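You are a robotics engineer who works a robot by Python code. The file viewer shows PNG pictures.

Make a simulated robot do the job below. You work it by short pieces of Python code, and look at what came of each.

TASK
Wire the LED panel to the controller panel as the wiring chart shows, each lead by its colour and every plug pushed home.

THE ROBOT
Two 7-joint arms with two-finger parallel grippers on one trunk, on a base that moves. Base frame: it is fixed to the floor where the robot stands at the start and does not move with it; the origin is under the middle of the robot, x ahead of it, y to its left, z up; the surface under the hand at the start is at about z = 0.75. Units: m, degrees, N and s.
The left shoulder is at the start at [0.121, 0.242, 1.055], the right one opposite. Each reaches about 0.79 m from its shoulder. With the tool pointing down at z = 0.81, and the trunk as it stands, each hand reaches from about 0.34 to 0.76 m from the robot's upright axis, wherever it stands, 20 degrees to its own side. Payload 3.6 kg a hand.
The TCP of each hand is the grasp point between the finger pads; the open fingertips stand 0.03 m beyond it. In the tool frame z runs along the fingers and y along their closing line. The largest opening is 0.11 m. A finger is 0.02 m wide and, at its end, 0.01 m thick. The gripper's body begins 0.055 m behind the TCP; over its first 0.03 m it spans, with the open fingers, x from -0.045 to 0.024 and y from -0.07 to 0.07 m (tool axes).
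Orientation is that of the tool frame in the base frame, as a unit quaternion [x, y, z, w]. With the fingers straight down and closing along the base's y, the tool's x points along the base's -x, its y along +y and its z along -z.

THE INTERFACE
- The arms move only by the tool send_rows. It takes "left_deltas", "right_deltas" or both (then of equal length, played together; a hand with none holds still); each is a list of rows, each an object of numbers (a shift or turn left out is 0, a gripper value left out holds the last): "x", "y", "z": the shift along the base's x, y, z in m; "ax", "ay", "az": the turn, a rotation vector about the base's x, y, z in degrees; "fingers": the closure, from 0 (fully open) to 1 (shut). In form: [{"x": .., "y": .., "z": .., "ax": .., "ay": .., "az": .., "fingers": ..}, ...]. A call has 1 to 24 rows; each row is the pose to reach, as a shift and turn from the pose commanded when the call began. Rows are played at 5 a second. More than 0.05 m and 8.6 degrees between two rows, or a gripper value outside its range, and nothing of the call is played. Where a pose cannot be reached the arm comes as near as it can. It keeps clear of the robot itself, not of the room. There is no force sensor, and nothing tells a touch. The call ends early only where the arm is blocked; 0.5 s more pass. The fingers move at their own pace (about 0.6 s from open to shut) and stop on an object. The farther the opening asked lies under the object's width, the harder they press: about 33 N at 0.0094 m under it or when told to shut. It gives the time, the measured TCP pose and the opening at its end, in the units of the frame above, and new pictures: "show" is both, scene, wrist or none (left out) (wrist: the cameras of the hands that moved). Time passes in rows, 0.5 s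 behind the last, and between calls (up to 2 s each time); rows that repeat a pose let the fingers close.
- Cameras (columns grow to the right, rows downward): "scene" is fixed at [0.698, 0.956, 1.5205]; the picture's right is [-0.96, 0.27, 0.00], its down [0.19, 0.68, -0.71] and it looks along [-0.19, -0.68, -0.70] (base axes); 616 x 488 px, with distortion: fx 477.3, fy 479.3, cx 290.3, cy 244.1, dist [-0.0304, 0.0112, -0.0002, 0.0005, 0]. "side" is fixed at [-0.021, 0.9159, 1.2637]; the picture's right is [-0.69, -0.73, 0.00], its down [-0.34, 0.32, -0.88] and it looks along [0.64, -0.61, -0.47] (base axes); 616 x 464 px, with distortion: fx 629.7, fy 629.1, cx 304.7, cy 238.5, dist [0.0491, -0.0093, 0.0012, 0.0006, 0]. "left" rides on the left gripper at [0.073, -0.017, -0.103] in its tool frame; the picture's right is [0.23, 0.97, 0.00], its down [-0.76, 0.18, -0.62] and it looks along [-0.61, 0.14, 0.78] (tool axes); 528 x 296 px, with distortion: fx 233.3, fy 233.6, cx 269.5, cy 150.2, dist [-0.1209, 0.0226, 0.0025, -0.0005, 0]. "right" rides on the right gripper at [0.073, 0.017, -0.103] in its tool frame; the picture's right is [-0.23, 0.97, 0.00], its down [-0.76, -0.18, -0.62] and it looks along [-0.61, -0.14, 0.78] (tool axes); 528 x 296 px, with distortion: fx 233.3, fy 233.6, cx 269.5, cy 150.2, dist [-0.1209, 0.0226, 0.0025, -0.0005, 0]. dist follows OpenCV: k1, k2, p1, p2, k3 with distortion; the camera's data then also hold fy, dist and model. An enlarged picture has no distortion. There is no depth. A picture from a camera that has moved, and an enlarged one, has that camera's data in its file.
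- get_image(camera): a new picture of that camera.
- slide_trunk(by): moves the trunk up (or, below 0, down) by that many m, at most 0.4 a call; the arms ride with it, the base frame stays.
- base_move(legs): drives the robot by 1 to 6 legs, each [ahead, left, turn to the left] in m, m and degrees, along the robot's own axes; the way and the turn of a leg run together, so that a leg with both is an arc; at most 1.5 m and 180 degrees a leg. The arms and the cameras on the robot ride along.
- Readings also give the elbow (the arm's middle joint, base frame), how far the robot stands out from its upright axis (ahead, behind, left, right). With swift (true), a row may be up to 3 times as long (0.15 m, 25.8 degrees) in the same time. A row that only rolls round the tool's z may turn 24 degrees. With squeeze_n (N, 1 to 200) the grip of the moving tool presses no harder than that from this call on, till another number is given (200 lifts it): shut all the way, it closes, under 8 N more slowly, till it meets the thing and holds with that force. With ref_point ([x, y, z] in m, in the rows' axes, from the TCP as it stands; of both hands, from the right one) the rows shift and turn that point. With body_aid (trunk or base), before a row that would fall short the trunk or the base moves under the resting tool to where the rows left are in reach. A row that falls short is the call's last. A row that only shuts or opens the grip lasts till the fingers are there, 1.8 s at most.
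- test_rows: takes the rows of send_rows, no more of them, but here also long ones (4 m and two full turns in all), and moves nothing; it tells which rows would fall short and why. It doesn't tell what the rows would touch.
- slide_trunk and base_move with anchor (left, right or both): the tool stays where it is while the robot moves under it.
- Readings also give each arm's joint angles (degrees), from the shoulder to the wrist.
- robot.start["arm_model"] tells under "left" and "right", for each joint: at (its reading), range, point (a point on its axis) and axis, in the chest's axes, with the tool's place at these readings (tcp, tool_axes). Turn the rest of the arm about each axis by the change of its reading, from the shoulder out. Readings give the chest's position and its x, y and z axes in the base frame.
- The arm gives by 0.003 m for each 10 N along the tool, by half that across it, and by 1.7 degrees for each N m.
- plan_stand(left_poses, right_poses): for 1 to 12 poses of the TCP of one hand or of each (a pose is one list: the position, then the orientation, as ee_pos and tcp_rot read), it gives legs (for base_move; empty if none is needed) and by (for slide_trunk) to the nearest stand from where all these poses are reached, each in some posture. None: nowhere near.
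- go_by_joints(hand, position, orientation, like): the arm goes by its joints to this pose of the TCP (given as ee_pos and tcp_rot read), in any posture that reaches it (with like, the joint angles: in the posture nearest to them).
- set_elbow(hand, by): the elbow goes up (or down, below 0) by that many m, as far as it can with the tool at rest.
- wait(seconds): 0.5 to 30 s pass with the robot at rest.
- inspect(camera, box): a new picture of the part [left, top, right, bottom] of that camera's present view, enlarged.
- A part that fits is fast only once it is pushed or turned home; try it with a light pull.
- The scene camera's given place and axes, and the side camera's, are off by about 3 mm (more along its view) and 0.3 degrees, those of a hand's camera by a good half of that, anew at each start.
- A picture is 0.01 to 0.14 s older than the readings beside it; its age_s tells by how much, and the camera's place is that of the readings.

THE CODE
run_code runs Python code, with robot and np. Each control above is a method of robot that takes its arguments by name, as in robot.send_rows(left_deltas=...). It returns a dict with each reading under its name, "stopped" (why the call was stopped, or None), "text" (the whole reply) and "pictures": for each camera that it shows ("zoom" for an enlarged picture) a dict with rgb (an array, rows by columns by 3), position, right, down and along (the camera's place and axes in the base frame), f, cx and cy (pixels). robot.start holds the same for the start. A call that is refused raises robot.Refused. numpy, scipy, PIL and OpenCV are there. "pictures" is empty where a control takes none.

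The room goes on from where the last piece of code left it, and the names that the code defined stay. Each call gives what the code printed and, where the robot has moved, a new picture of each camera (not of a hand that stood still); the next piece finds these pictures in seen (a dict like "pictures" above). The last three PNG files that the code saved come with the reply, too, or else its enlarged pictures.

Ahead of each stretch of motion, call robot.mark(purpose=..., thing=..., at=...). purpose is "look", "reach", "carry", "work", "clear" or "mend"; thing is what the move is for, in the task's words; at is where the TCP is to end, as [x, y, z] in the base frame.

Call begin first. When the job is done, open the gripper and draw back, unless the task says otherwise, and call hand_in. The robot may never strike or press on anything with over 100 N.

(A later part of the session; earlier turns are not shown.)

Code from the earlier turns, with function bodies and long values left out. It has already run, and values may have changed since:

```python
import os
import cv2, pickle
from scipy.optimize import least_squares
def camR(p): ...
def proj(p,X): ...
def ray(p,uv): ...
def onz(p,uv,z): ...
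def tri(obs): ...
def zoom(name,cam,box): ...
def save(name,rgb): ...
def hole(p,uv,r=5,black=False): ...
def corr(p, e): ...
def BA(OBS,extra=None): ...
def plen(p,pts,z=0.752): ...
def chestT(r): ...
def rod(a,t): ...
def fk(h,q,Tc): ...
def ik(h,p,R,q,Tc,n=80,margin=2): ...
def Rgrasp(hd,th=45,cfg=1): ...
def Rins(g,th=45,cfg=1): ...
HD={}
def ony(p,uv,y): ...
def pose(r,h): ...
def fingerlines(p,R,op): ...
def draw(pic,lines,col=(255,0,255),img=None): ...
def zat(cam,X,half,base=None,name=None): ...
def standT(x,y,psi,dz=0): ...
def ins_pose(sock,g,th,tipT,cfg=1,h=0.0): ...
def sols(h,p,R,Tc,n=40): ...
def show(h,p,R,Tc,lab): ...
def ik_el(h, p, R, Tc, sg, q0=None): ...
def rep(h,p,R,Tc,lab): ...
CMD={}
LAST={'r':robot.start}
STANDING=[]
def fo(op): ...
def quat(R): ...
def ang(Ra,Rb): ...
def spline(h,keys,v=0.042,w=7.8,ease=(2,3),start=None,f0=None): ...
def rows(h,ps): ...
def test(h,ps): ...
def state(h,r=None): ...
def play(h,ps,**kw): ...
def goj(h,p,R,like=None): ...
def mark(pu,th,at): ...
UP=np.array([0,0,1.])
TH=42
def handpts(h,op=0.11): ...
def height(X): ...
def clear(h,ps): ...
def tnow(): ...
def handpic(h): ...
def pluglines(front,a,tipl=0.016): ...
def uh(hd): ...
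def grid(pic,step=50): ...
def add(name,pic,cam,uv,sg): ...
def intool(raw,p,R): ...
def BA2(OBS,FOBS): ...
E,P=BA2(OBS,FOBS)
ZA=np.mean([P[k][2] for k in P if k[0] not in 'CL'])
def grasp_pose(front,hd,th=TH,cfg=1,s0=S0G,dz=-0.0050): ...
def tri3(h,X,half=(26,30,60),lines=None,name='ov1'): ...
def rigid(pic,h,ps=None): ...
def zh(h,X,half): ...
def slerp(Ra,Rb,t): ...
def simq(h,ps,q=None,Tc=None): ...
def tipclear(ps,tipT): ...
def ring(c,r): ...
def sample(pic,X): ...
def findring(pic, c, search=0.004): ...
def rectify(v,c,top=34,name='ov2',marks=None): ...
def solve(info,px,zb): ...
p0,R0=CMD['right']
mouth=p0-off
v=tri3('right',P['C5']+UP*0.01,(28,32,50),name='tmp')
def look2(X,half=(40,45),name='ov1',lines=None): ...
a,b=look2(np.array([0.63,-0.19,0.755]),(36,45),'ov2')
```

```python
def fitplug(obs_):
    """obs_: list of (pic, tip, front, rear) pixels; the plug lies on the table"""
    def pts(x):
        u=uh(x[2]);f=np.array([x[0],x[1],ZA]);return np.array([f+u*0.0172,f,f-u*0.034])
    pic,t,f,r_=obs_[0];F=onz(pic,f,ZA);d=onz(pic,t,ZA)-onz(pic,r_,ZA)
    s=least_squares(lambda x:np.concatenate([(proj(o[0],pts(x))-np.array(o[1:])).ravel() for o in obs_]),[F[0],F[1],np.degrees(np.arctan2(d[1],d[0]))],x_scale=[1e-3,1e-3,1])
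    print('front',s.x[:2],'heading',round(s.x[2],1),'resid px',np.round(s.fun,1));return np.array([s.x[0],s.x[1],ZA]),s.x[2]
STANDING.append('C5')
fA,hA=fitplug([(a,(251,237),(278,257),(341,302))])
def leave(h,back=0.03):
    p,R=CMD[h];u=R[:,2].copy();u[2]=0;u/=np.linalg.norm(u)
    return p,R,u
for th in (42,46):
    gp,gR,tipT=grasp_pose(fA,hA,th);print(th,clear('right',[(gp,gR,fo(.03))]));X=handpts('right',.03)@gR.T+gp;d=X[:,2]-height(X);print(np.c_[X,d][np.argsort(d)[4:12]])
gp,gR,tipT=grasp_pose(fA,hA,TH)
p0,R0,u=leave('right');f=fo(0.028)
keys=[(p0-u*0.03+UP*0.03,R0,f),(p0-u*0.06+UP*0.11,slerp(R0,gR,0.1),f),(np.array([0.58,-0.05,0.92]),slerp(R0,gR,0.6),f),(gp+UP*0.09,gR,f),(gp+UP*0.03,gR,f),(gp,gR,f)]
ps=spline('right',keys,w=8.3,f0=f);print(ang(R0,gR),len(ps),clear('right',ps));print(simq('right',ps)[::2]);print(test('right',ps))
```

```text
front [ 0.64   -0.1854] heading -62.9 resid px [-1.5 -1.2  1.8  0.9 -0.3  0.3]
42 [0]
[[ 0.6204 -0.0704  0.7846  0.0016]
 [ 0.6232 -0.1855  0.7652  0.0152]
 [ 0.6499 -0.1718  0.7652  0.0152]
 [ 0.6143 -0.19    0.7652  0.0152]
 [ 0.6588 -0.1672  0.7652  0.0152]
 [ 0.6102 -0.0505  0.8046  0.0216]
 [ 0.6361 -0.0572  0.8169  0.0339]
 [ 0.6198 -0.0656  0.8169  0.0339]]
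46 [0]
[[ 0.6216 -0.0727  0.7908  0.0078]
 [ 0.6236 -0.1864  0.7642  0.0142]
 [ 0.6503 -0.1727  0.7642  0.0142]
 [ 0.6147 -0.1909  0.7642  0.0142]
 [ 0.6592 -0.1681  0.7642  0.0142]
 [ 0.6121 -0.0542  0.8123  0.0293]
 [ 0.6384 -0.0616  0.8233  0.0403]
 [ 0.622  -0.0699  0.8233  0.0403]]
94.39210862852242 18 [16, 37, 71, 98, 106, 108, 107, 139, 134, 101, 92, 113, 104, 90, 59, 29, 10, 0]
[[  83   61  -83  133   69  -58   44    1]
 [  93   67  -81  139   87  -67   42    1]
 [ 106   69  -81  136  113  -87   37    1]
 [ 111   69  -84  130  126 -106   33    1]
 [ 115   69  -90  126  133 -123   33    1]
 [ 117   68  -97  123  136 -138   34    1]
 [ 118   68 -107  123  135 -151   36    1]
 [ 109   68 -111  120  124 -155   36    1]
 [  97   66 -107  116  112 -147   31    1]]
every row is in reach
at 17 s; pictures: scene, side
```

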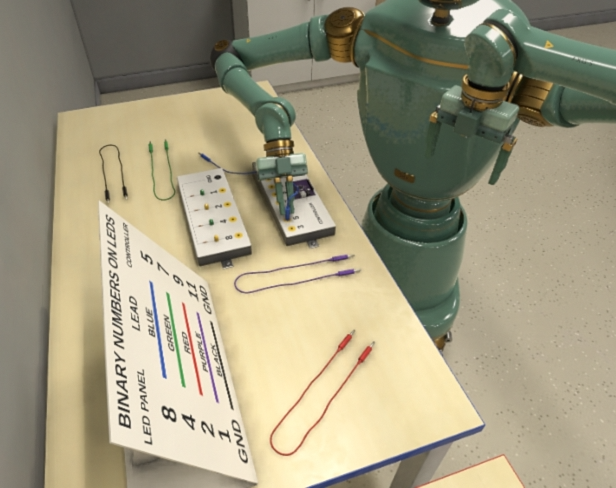

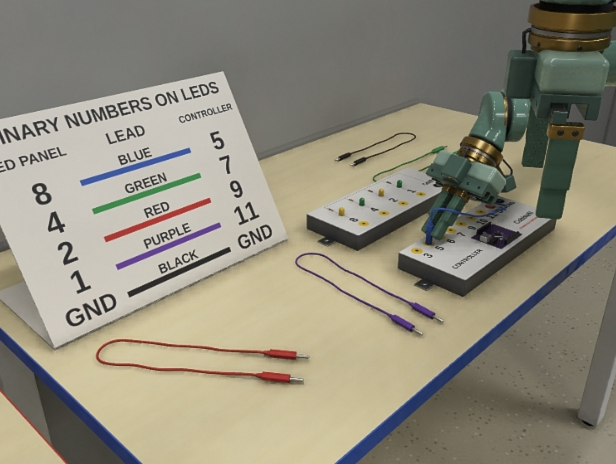

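```python
th=46;gp,gR,tipT=grasp_pose(fA,hA,th)
keys=[(p0-u*0.03+UP*0.03,R0,f),(p0-u*0.06+UP*0.11,slerp(R0,gR,0.1),f),(np.array([0.585,-0.05,0.915]),slerp(R0,gR,0.6),f),(gp+UP*0.09,gR,f),(gp+UP*0.03,gR,f)]
ps=spline('right',keys,w=8.3,f0=f,ease=(2,2));print(clear('right',ps),test('right',ps))
mark('clear','blue lead, plug in controller socket 5',keys[0][0])
play('right',[(p0,R0,f)])
mark('reach','blue lead, second plug',gp)
r=play('right',ps)
vh=zh('right',fA-uh(hA)*0.008,70);save('ov1',cv2.resize(draw(vh,pluglines(fA,uh(hA),0.0172)),None,fx=2,fy=2,interpolation=cv2.INTER_CUBIC))
```

```text
[16, 37, 71, 98, 105, 106, 108, 135, 102, 94, 87, 108, 95, 68, 43, 30] every row is in reach
t 17.7 right pos [0.4851 0.1452 0.8197] meas-cmd mm [0.4 0.  0.4] deg [ 0.23 -0.1  -0.42] open 0.0281 q [81.9, 59.0, -83.0, 131.4, 67.0, -57.8, 45.7] stopped None
t 21.3 right pos [ 0.6231 -0.1539  0.8112] meas-cmd mm [-1.1  0.7  2.3] deg [-0.19  0.07 -0.01] open 0.0281 q [99.8, 69.7, -103.7, 119.2, 115.0, -147.0, 27.7] stopped None
at 21 s; pictures: scene, right, side, ov1.png
```

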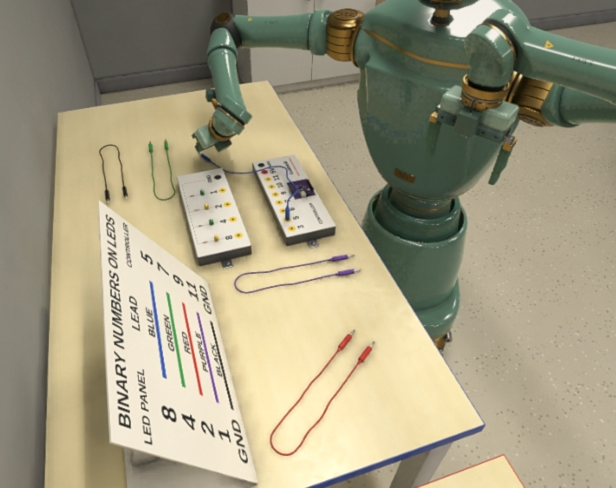

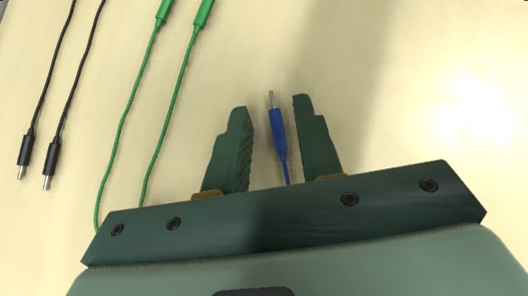

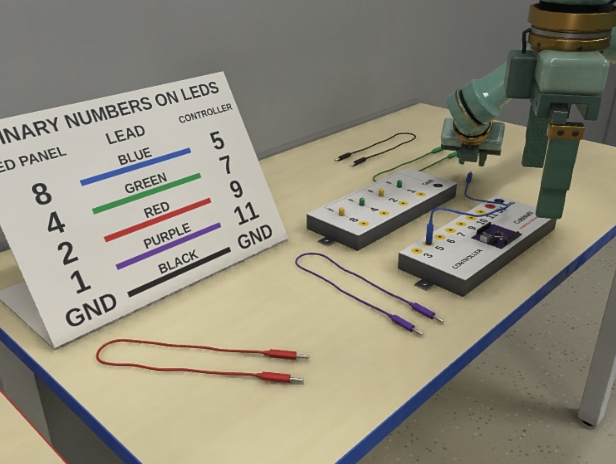

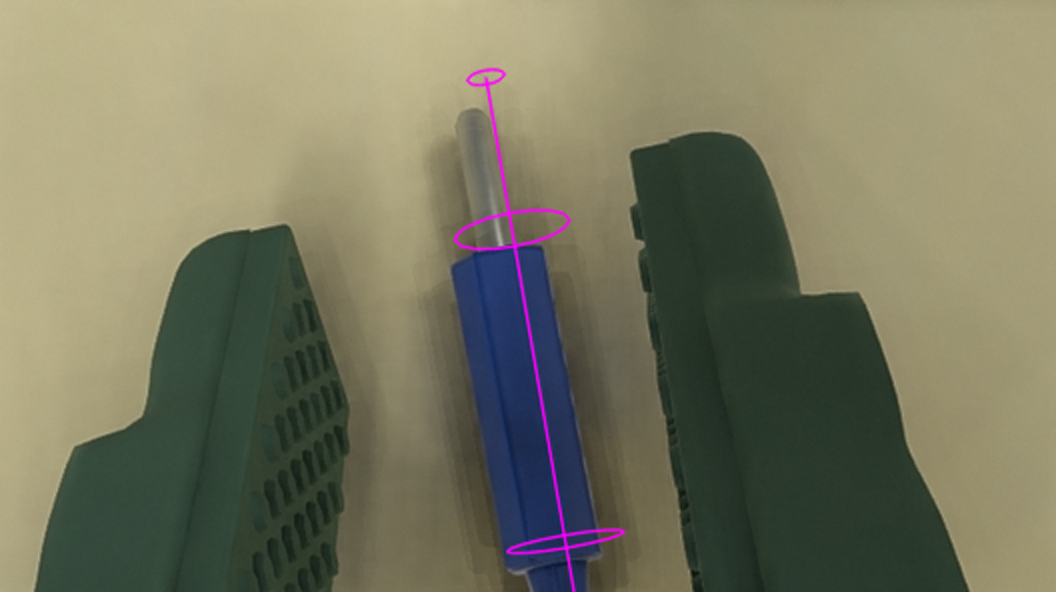

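```python
v=tri3('right',fA-uh(hA)*0.008,(30,34,80),lines=pluglines(fA,uh(hA),0.0172)+fingerlines(*CMD['right'],0.028))
print(robot.get_image(camera='right')['text'])
```

```text
taken
at 21 s; pictures: ov1.png
```

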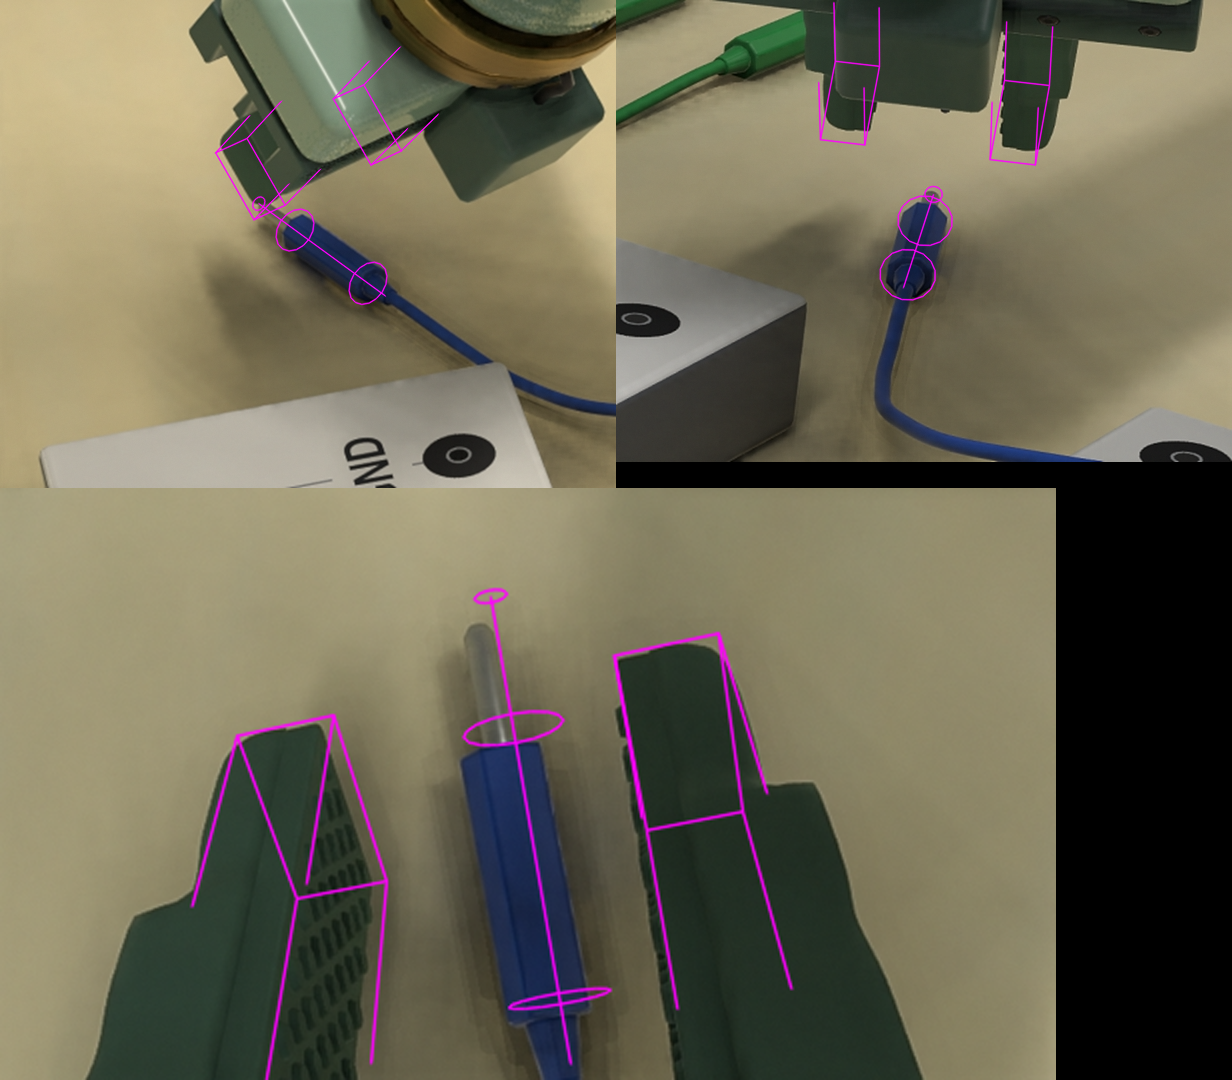

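```python
fA2,hA2=fitplug([(v['right'],(239,68.5),(250,130),(274.5,265))])
fA2=0.75*fA2+0.25*fA
gp,gR,tipT=grasp_pose(fA2,hA2,th,dz=-0.0058)
r=play('right',spline('right',[(gp+UP*0.012,gR,f),(gp,gR,f)],v=0.014,ease=(0,2)))
if abs(r['right_ee_pos'][2]-gp[2]-0.0008)<0.0016: r=play('right',[(gp,gR,1.0)])
v=tri3('right',fA2-uh(hA)*0.005,(30,34,70),lines=pluglines(fA2,uh(hA2),0.0172)+fingerlines(*CMD['right'],r['right_opening']))
```

```text
front [ 0.6405 -0.1822] heading -62.3 resid px [-0.7 -3.1  0.3  1.5  0.3  1.5]
t 22.5 right pos [ 0.6248 -0.1513  0.7776] meas-cmd mm [ 0.5  1.1 -0.5] deg [-0.17  0.03 -0.06] open 0.0278 q [93.6, 67.6, -102.5, 116.3, 106.7, -140.6, 23.9] stopped None
t 23.0 right pos [ 0.625  -0.1514  0.7776] meas-cmd mm [ 0.7  1.  -0.5] deg [-0.13 -0.12  0.  ] open 0.009 q [93.5, 67.6, -102.4, 116.3, 106.5, -140.5, 23.8] stopped None
at 23 s; pictures: scene, right, side, ov1.png
```

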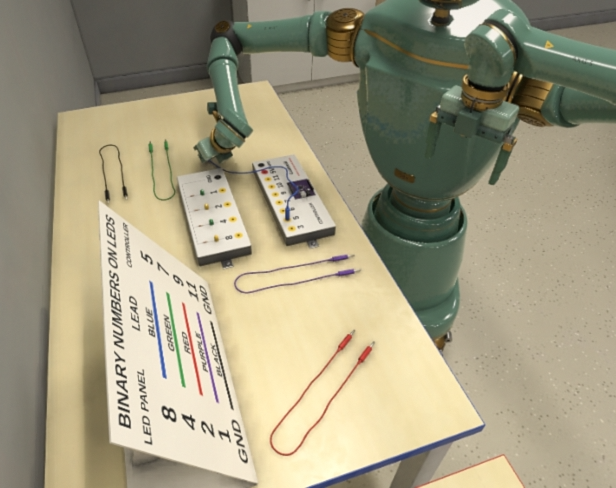

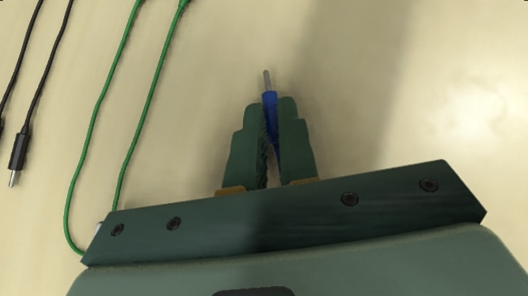

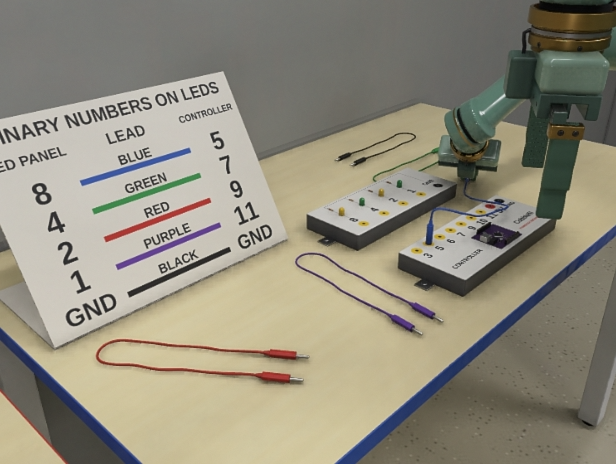

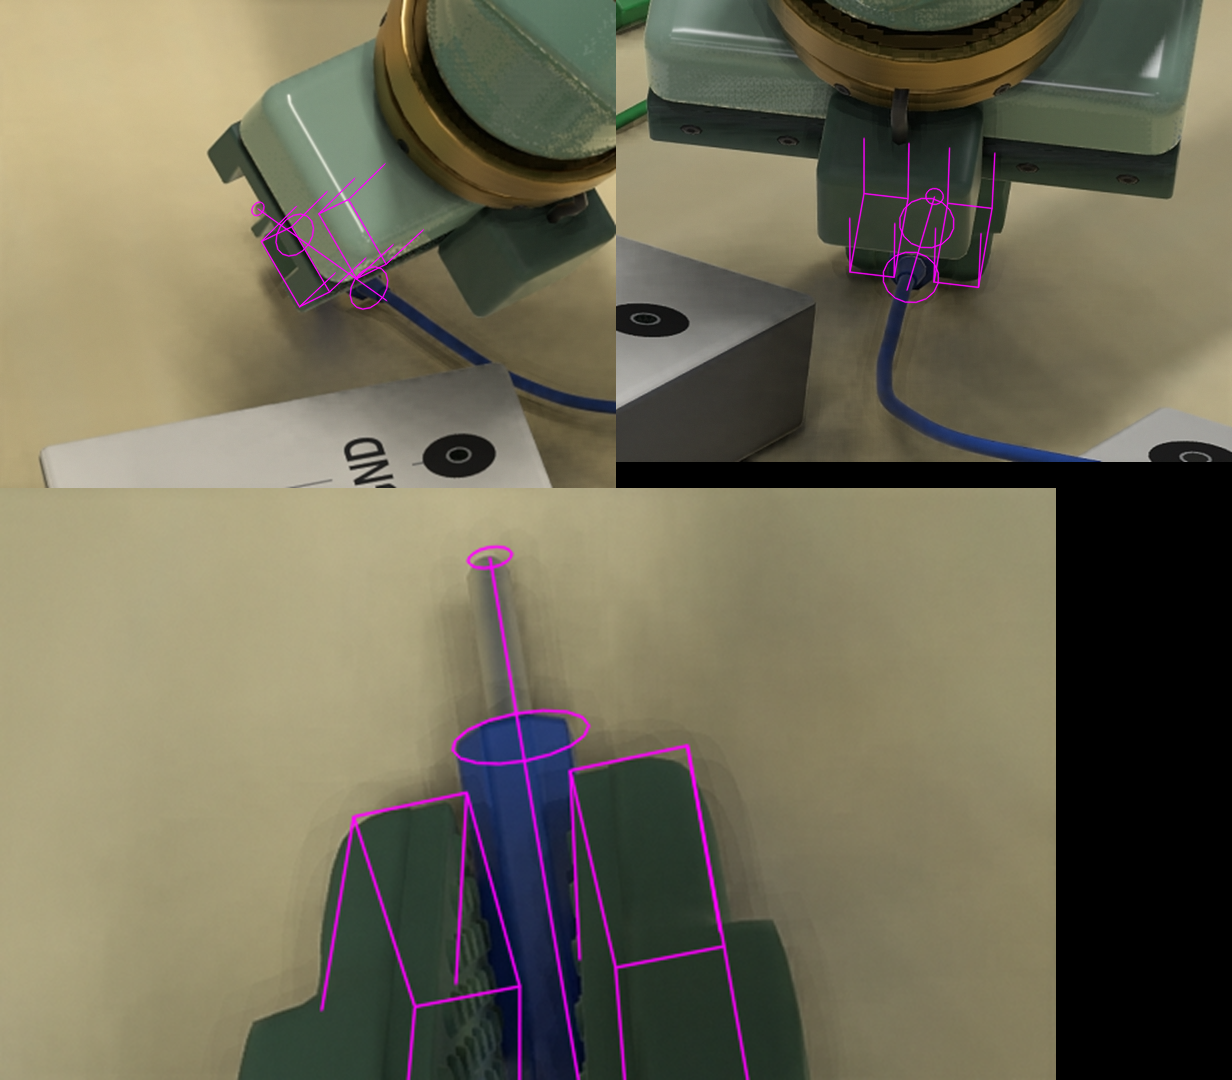

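```python
BIAS=np.array([-0.0003,0.0018,0.0])
tipT=gR.T@(fA2+uh(hA2)*0.0172-gp)
ip,iR=ins_pose(P['L8']+BIAS,80,th,tipT,h=0.006)
keys=[(gp+[-0.005,0.005,0.07],gR,1),(np.array([0.60,-0.05,1.0]),slerp(gR,iR,0.5),1),(np.array([0.56,0.2,1.05]),iR,1),(np.array([0.55,0.45,1.0]),iR,1),(np.array([0.585,0.31,0.90]),iR,1),(ip+UP*0.05,iR,1),(ip,iR,1)]
ps=spline('right',keys,v=0.048,w=8.3);print(ang(gR,iR),len(ps),clear('right',ps),tipclear(ps,tipT));print(simq('right',ps)[::3]);print(test('right',ps));print(np.array([p[0] for p in ps])[::2])
```

```text
96.00693489043044 26 [15, 45, 87, 120, 146, 137, 160, 178, 192, 205, 214, 252, 257, 251, 254, 247, 235, 209, 172, 148, 129, 118, 79, 61, 41, 29] [ 21  50  88 116 138 157 174 156 169 179 221 229 233 234 231 224 212 186 149 124 106  95  55  38  17   5]
[[  96   68 -102  118  110 -143   25    1]
 [ 115   72  -97  122  135 -147   31    1]
 [ 120   71  -86  118  142 -133   29    1]
 [ 117   64  -76  114  135 -110   31    1]
 [ 111   50  -72  110  114  -86   39    1]
 [ 107   28  -73   93   97  -76   43    1]
 [ 100   18  -75   79   87  -67   35    1]
 [  91   42  -75  102   85  -61   33    1]
 [  83   57  -74  111   83  -53   24    1]]
every row is in reach
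[[ 0.6231 -0.1507  0.7937]
 [ 0.6162 -0.1289  0.8683]
 [ 0.609  -0.0953  0.9291]
 [ 0.601  -0.0517  0.9736]
 [ 0.5905  0.01    1.0066]
 [ 0.5779  0.0887  1.0276]
 [ 0.5657  0.1815  1.0372]
 [ 0.5576  0.2753  1.033 ]
 [ 0.5539  0.3675  1.0139]
 [ 0.5672  0.3811  0.9508]
 [ 0.5846  0.2994  0.9076]
 [ 0.5971  0.2078  0.8902]
 [ 0.6019  0.1674  0.852 ]]
at 23 s; pictures: scene, side
```

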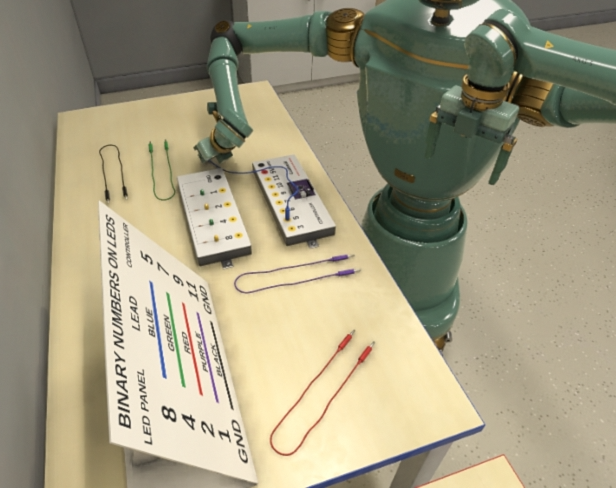

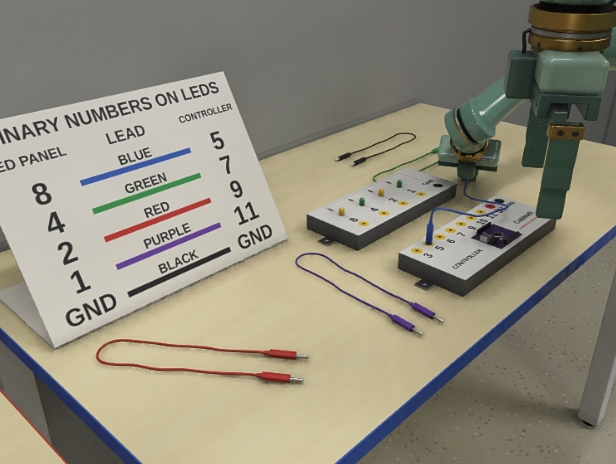

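```python
keys=[(gp+[-0.005,0.005,0.07],gR,1),(np.array([0.60,-0.05,1.0]),slerp(gR,iR,0.5),1),(np.array([0.56,0.2,1.06]),iR,1),(np.array([0.555,0.40,1.0]),iR,1)]
ps=spline('right',keys,v=0.048,w=8.3,ease=(2,1));print(len(ps))
mark('carry','blue lead, plug to LED socket 8 with the slack laid clear',ip)
r=play('right',ps)
a,b=look2(np.array([0.53,0.24,0.86]),(110,160),'ov1')
```

```text
18
t 27.2 right pos [0.5557 0.3991 1.0012] meas-cmd mm [ 0.7 -0.9  1.2] deg [ 0.14 -0.05  0.11] open 0.009 q [106.8, 14.3, -75.8, 74.9, 93.1, -69.8, 36.5] stopped None
at 27 s; pictures: scene, right, side, ov1.png
```

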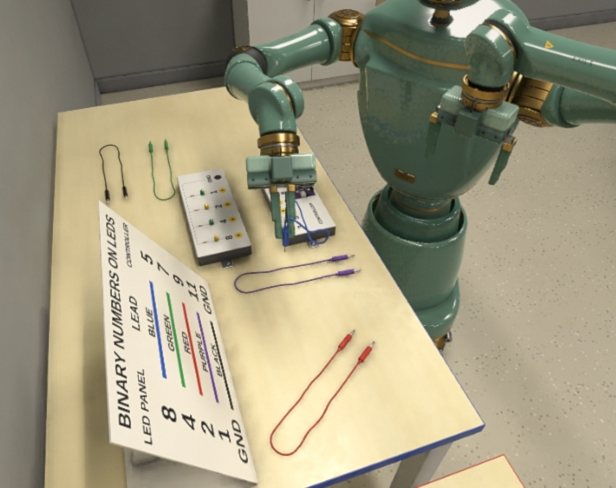

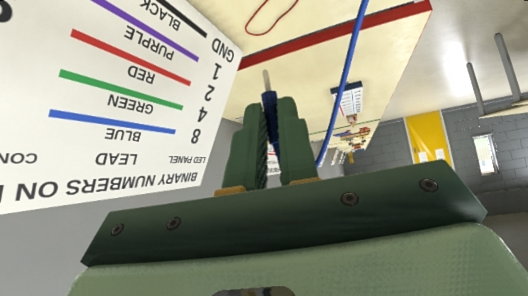

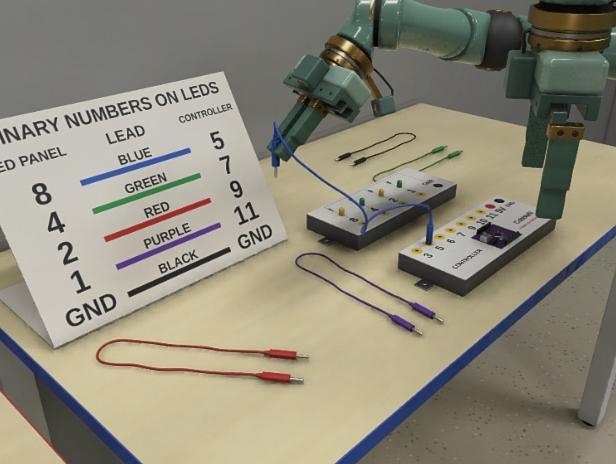

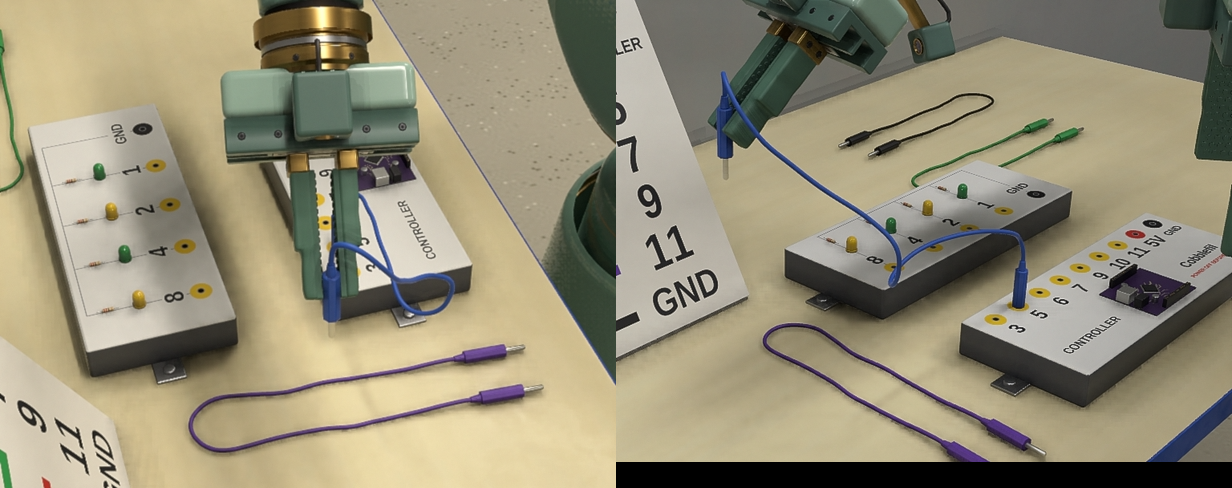

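```python
keys=[(np.array([0.58,0.33,0.91]),iR,1),(ip+UP*0.05,iR,1),(ip,iR,1)]
ps=spline('right',keys,v=0.045,w=8.3,ease=(1,3))
r=play('right',ps)
def views(h,c):
    X=c+UP*0.013;v=dict(scene=zat('scene',X,28),side=zat('side',X,32));v[h]=zh(h,X,55);return v
v=views('right',P['L8']);info=rectify(v,P['L8'])
```

```text
t 29.6 right pos [0.6023 0.1655 0.8413] meas-cmd mm [ 0.3 -0.8  1. ] deg [ 0.06 -0.11  0.08] open 0.009 q [83.5, 57.6, -76.6, 110.8, 82.1, -50.0, 23.5] stopped None
scene ring seen at [-0.13  0.62  0.  ] r 9.0 lat [-0.99  0.12  0.  ] elev 44
side ring seen at [-0.77  0.74  0.  ] r 9.02 lat [-0.76 -0.65  0.  ] elev 27
right ring seen at [-0.7   0.25  0.  ] r 8.85 lat [ 0.96 -0.27  0.  ] elev 28
at 30 s; pictures: scene, right, side, ov2.png
```

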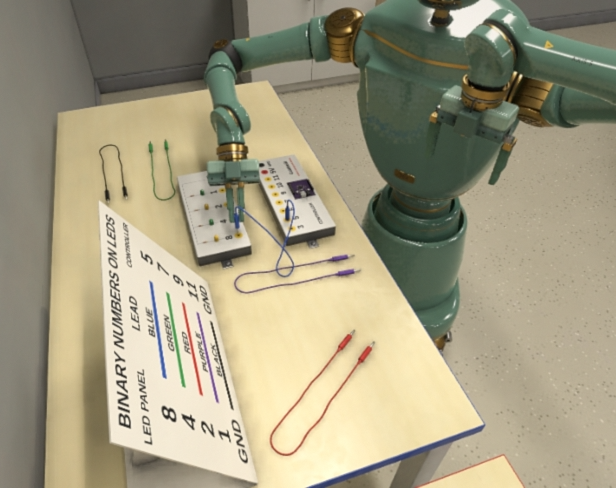

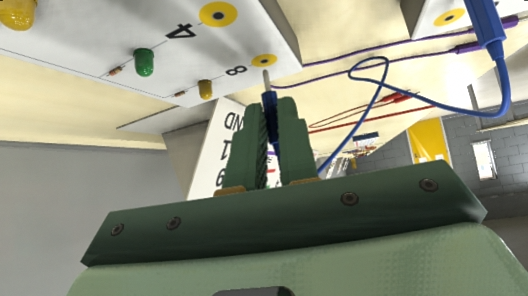

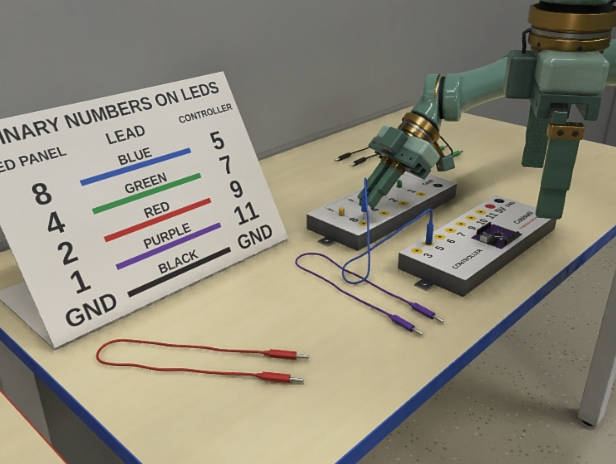

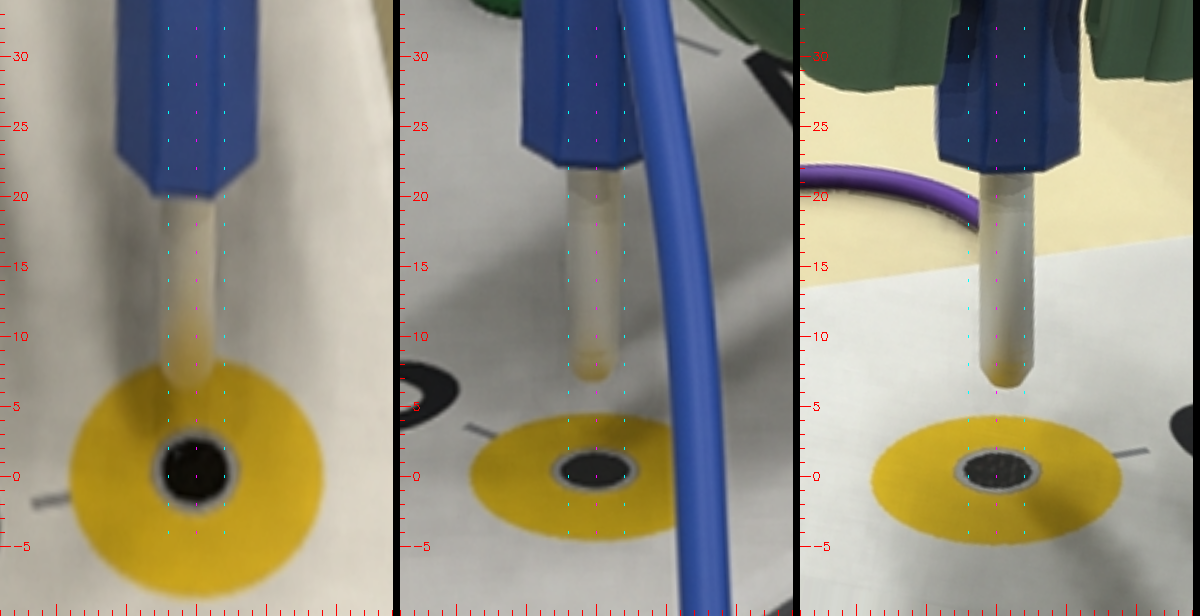

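```python
def pushhome(h,k,off,thing,dR=None):
    p0,R0=CMD[h];mouth=p0-off;R1=R0
    mark('work',thing,mouth-UP*0.018)
    zs=[min(0.004,off[2]*0.7),0.001,-0.002,-0.006,-0.011,-0.016,-0.0195,-0.021]
    r=play(h,[(mouth+UP*z,R1,1) for z in zs])
    v=views(h,P[k]);rectify(v,P[k],name='ov1');return mouth
def pull(h,k,mouth,z=-0.0168):
    R0=CMD[h][1];r=play(h,[(mouth+UP*(-0.0185),R0,1),(mouth+UP*z,R0,1)])
    v=views(h,P[k]);rectify(v,P[k],name='ov2');STANDING.append(k)
off=solve(info,[188,593.5,1006],[6.0,6.7,6.3])
mouth=pushhome('right','L8',off,'blue lead, plug into LED socket 8')
if LAST['r']['right_ee_pos'][2]-CMD['right'][0][2]<0.0048: pull('right','L8',mouth)
```

```text
tip-hole mm [ 0.5993 -0.3615  6.8227] resid (sigmas) [-0.4492  0.4733 -0.2599 -0.1527 -0.393  -0.3205]
t 32.0 right pos [0.6009 0.1664 0.8166] meas-cmd mm [-0.5 -0.3  4.1] deg [ 0.53 -0.19  0.16] open 0.009 q [80.2, 56.9, -76.9, 109.4, 78.4, -46.6, 22.3] stopped None
scene ring seen at [-0.13  0.59  0.  ] r 9.04 lat [-0.99  0.12  0.  ] elev 44
side ring seen at [-0.77  0.67  0.  ] r 9.08 lat [-0.76 -0.65  0.  ] elev 27
right ring seen at [-4.   -4.02  0.  ] r 9.01 lat [ 0.96 -0.26  0.  ] elev 19
t 32.5 right pos [0.601  0.1666 0.8167] meas-cmd mm [-0.4 -0.1 -0. ] deg [ 0.1  -0.08  0.19] open 0.009 q [80.4, 56.8, -76.9, 109.5, 78.8, -47.1, 22.4] stopped None
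scene ring seen at [-0.13  0.59  0.  ] r 9.03 lat [-0.99  0.12  0.  ] elev 44
side ring seen at [-0.77  0.68  0.  ] r 9.07 lat [-0.76 -0.65  0.  ] elev 27
right ring seen at [-0.71  0.26  0.  ] r 8.87 lat [ 0.96 -0.28  0.  ] elev 20
at 33 s; pictures: scene, right, side, ov1.png, ov2.png
```

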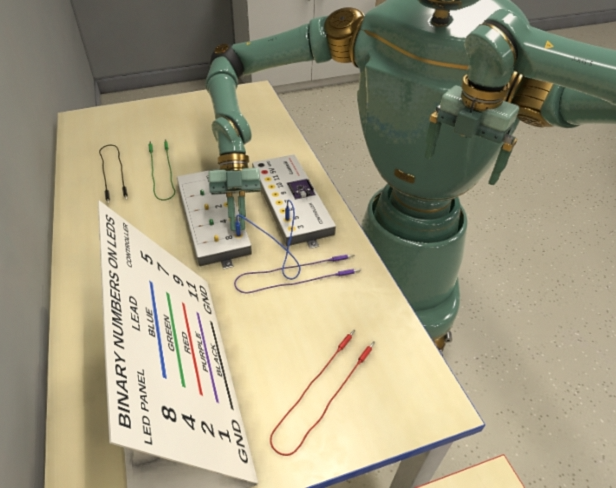

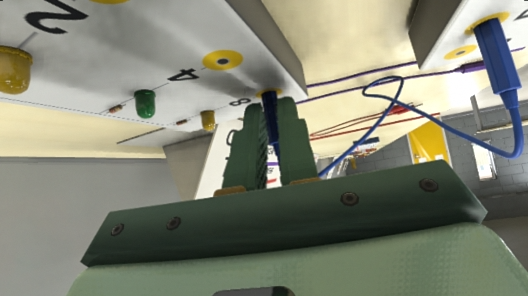

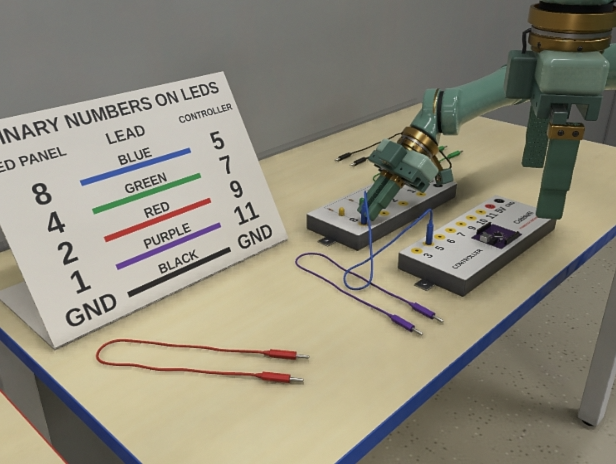

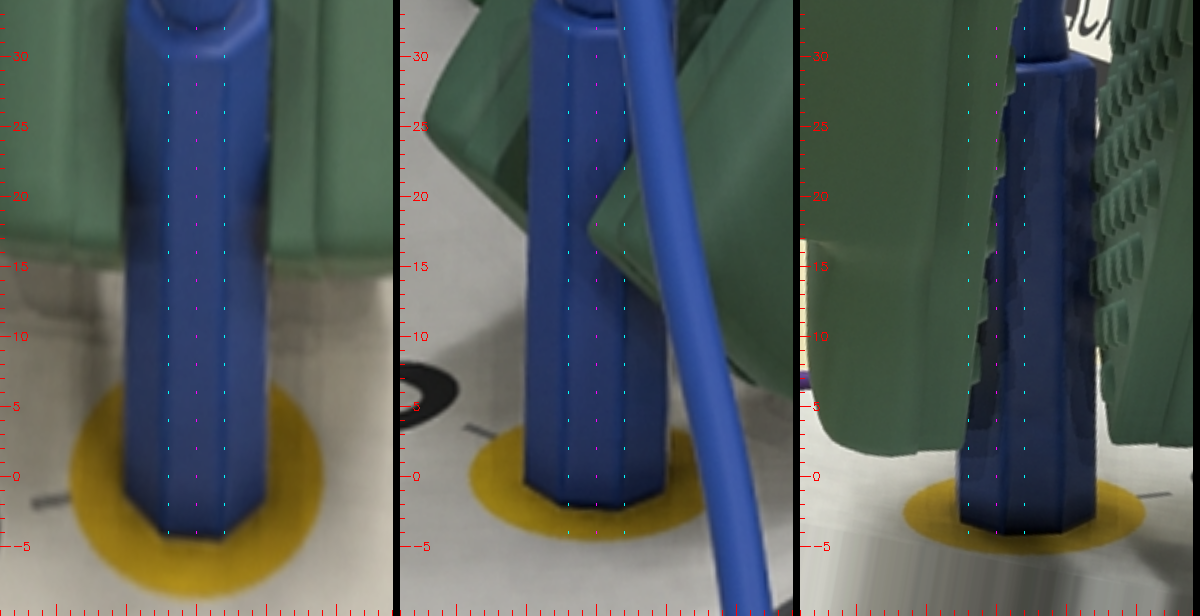

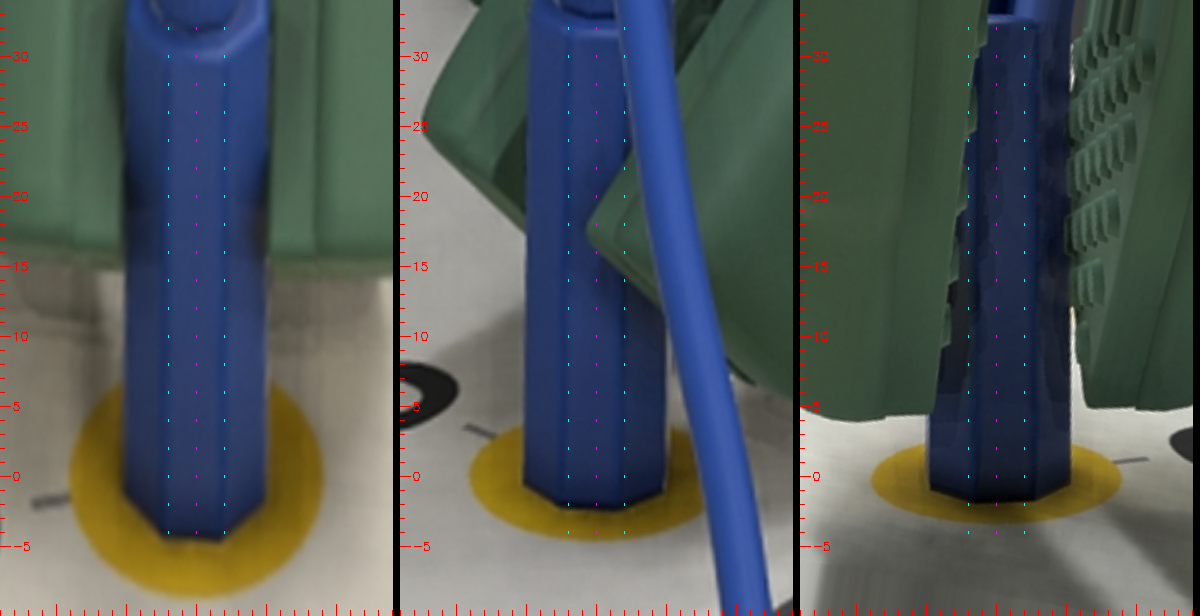

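```python
for k in list(HD):
    a_=P[k+'t']-P[k+'r'];HD[k]=np.degrees(np.arctan2(a_[1],a_[0]))
def plugfront(k): return np.r_[((P[k+'t']-uh(HD[k])*0.0172+P[k+'f']+P[k+'r']+uh(HD[k])*0.034)/3)[:2],ZA]+BIAS
th=43;fA,hA=plugfront('grnB'),HD['grnB']
gp,gR,tipT=grasp_pose(fA,hA,th,dz=-0.0054)
p0,R0,u=leave('right');f=fo(0.028)
keys=[(p0-u*0.03+UP*0.03,R0,f),(p0-u*0.06+UP*0.10,slerp(R0,gR,0.1),f),(np.array([0.67,-0.08,0.915]),slerp(R0,gR,0.6),f),(gp+UP*0.09,gR,f),(gp+UP*0.03,gR,f),(gp,gR,f)]
ps=spline('right',keys,v=0.046,w=8.3,f0=f,ease=(2,4));print(len(ps),clear('right',ps));print(simq('right',ps)[::2]);print(test('right',ps))
```

```text
17 [16, 40, 79, 94, 99, 85, 100, 98, 126, 119, 111, 101, 84, 55, 27, 9, 0]
[[  81   59  -77  112   80  -49   23    1]
 [  92   65  -76  118   97  -64   25    1]
 [ 102   68  -78  113  117  -89   25    1]
 [ 108   68  -83  106  129 -112   26    1]
 [ 112   68  -90   99  136 -131   28    1]
 [ 113   67  -98   91  137 -146   28    1]
 [ 107   67 -101   83  128 -152   23    1]
 [  95   64  -97   77  114 -141   14    1]
 [  91   63  -96   74  109 -135   10    1]]
every row is in reach
at 33 s; pictures: scene, side
```

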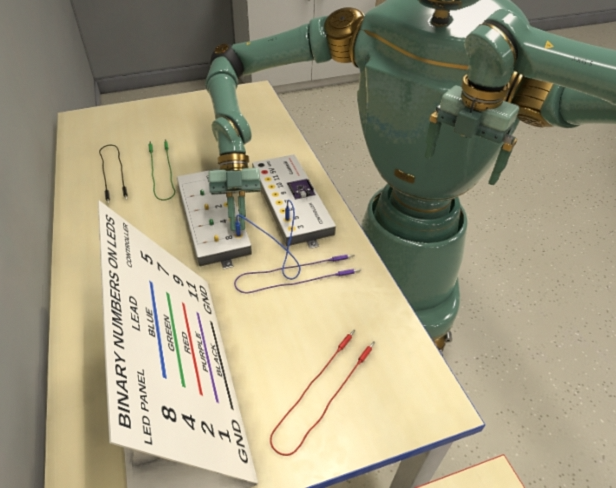

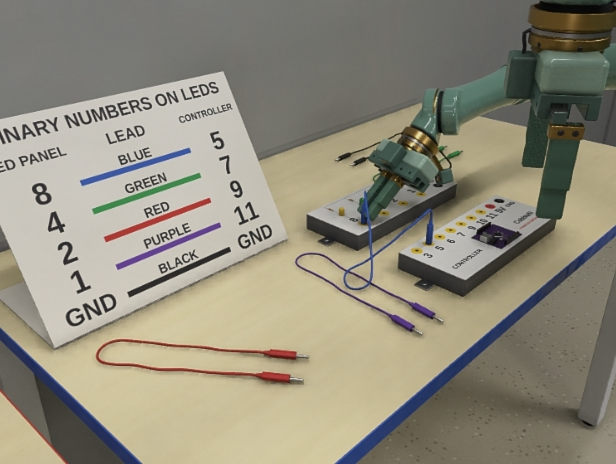

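```python
mark('clear','blue lead, plug in LED socket 8',keys[0][0])
play('right',[(p0,R0,f)])
mark('reach','green lead, first plug',gp)
r=play('right',ps)
def gview(h,fA,hA,op,name='ov1',half=80):
    return tri3(h,fA-uh(hA)*0.008,(30,34,half),lines=pluglines(fA,uh(hA),0.0172)+fingerlines(*CMD[h],op),name=name)
v=gview('right',fA,hA,0.028)
```

```text
t 33.1 right pos [0.6013 0.1669 0.817 ] meas-cmd mm [-0.1  0.2  0.3] deg [ 0.03 -0.02 -0.14] open 0.028 q [80.5, 56.7, -76.9, 109.5, 78.6, -47.5, 23.1] stopped None
t 37.0 right pos [ 0.7321 -0.2391  0.7796] meas-cmd mm [-0.1 -0.3  1.9] deg [-0.    0.05  0.09] open 0.028 q [95.0, 62.6, -101.4, 74.3, 109.6, -132.3, 9.7] stopped None
at 37 s; pictures: scene, right, side, ov1.png
```

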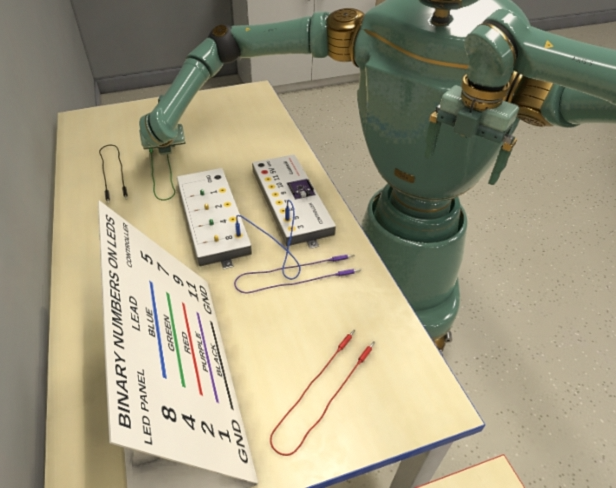

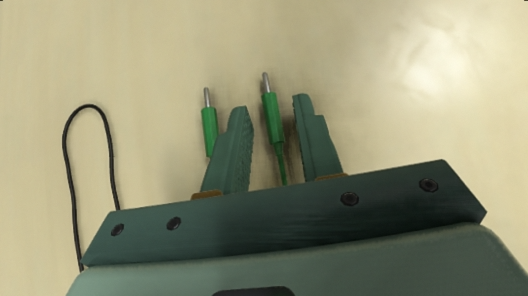

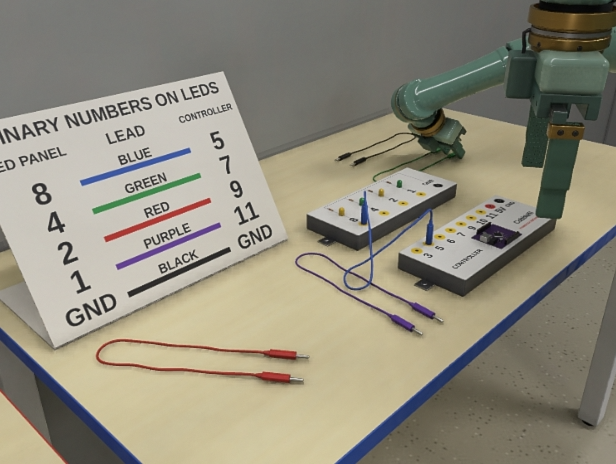

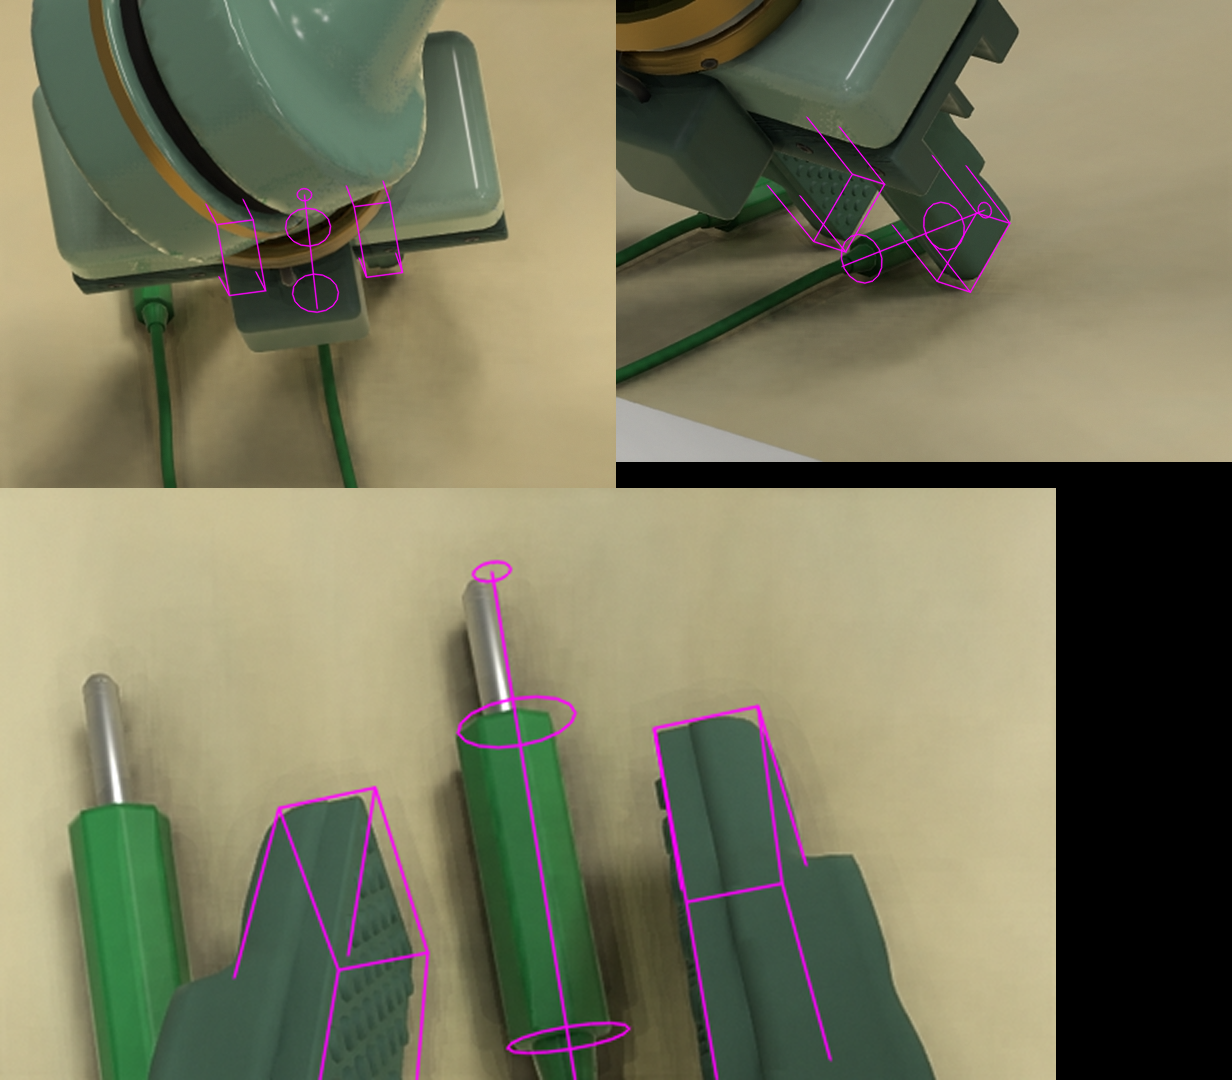

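```python
gp2=gp-UP*0.001
r=play('right',[(gp2,gR,f),(gp2,gR,1.0)])
tipT=gR.T@(fA+uh(hA)*0.0165-(gp+UP*0.0003))
v=gview('right',fA,hA,r['right_opening'])
ip,iR=ins_pose(P['C7']+BIAS,92,th,tipT,h=0.006)
keys=[(gp+[-0.005,0.005,0.06],gR,1),(np.array([0.67,-0.13,0.92]),slerp(gR,iR,0.35),1),(np.array([0.55,0.02,0.92]),slerp(gR,iR,0.9),1),(ip+UP*0.05,iR,1),(ip,iR,1)]
ps=spline('right',keys,v=0.044,w=8.3);print(ang(gR,iR),len(ps),clear('right',ps),tipclear(ps,tipT));print(simq('right',ps)[::3]);print(test('right',ps))
```

```text
t 37.6 right pos [ 0.7313 -0.2401  0.7775] meas-cmd mm [-0.9 -1.3  0.8] deg [-0.   -0.02 -0.06] open 0.0091 q [94.8, 62.6, -101.4, 74.1, 109.3, -132.0, 9.4] stopped None
90.05689375364626 16 [13, 40, 74, 99, 115, 127, 134, 106, 105, 104, 135, 131, 85, 61, 40, 29] [ 18  44  74  94 105 111 114 114  80 112 111 107  61  37  16   5]
[[  97   63 -102   76  111 -135   11    1]
 [ 113   69 -101   92  133 -145   24    1]
 [ 114   74  -91  105  137 -127   21    1]
 [ 108   80  -83  120  128  -95   13    1]
 [  98   78  -85  135  103  -57   15    1]
 [  89   74  -89  136   82  -46   20    1]]
every row is in reach
at 38 s; pictures: scene, right, side, ov1.png
```

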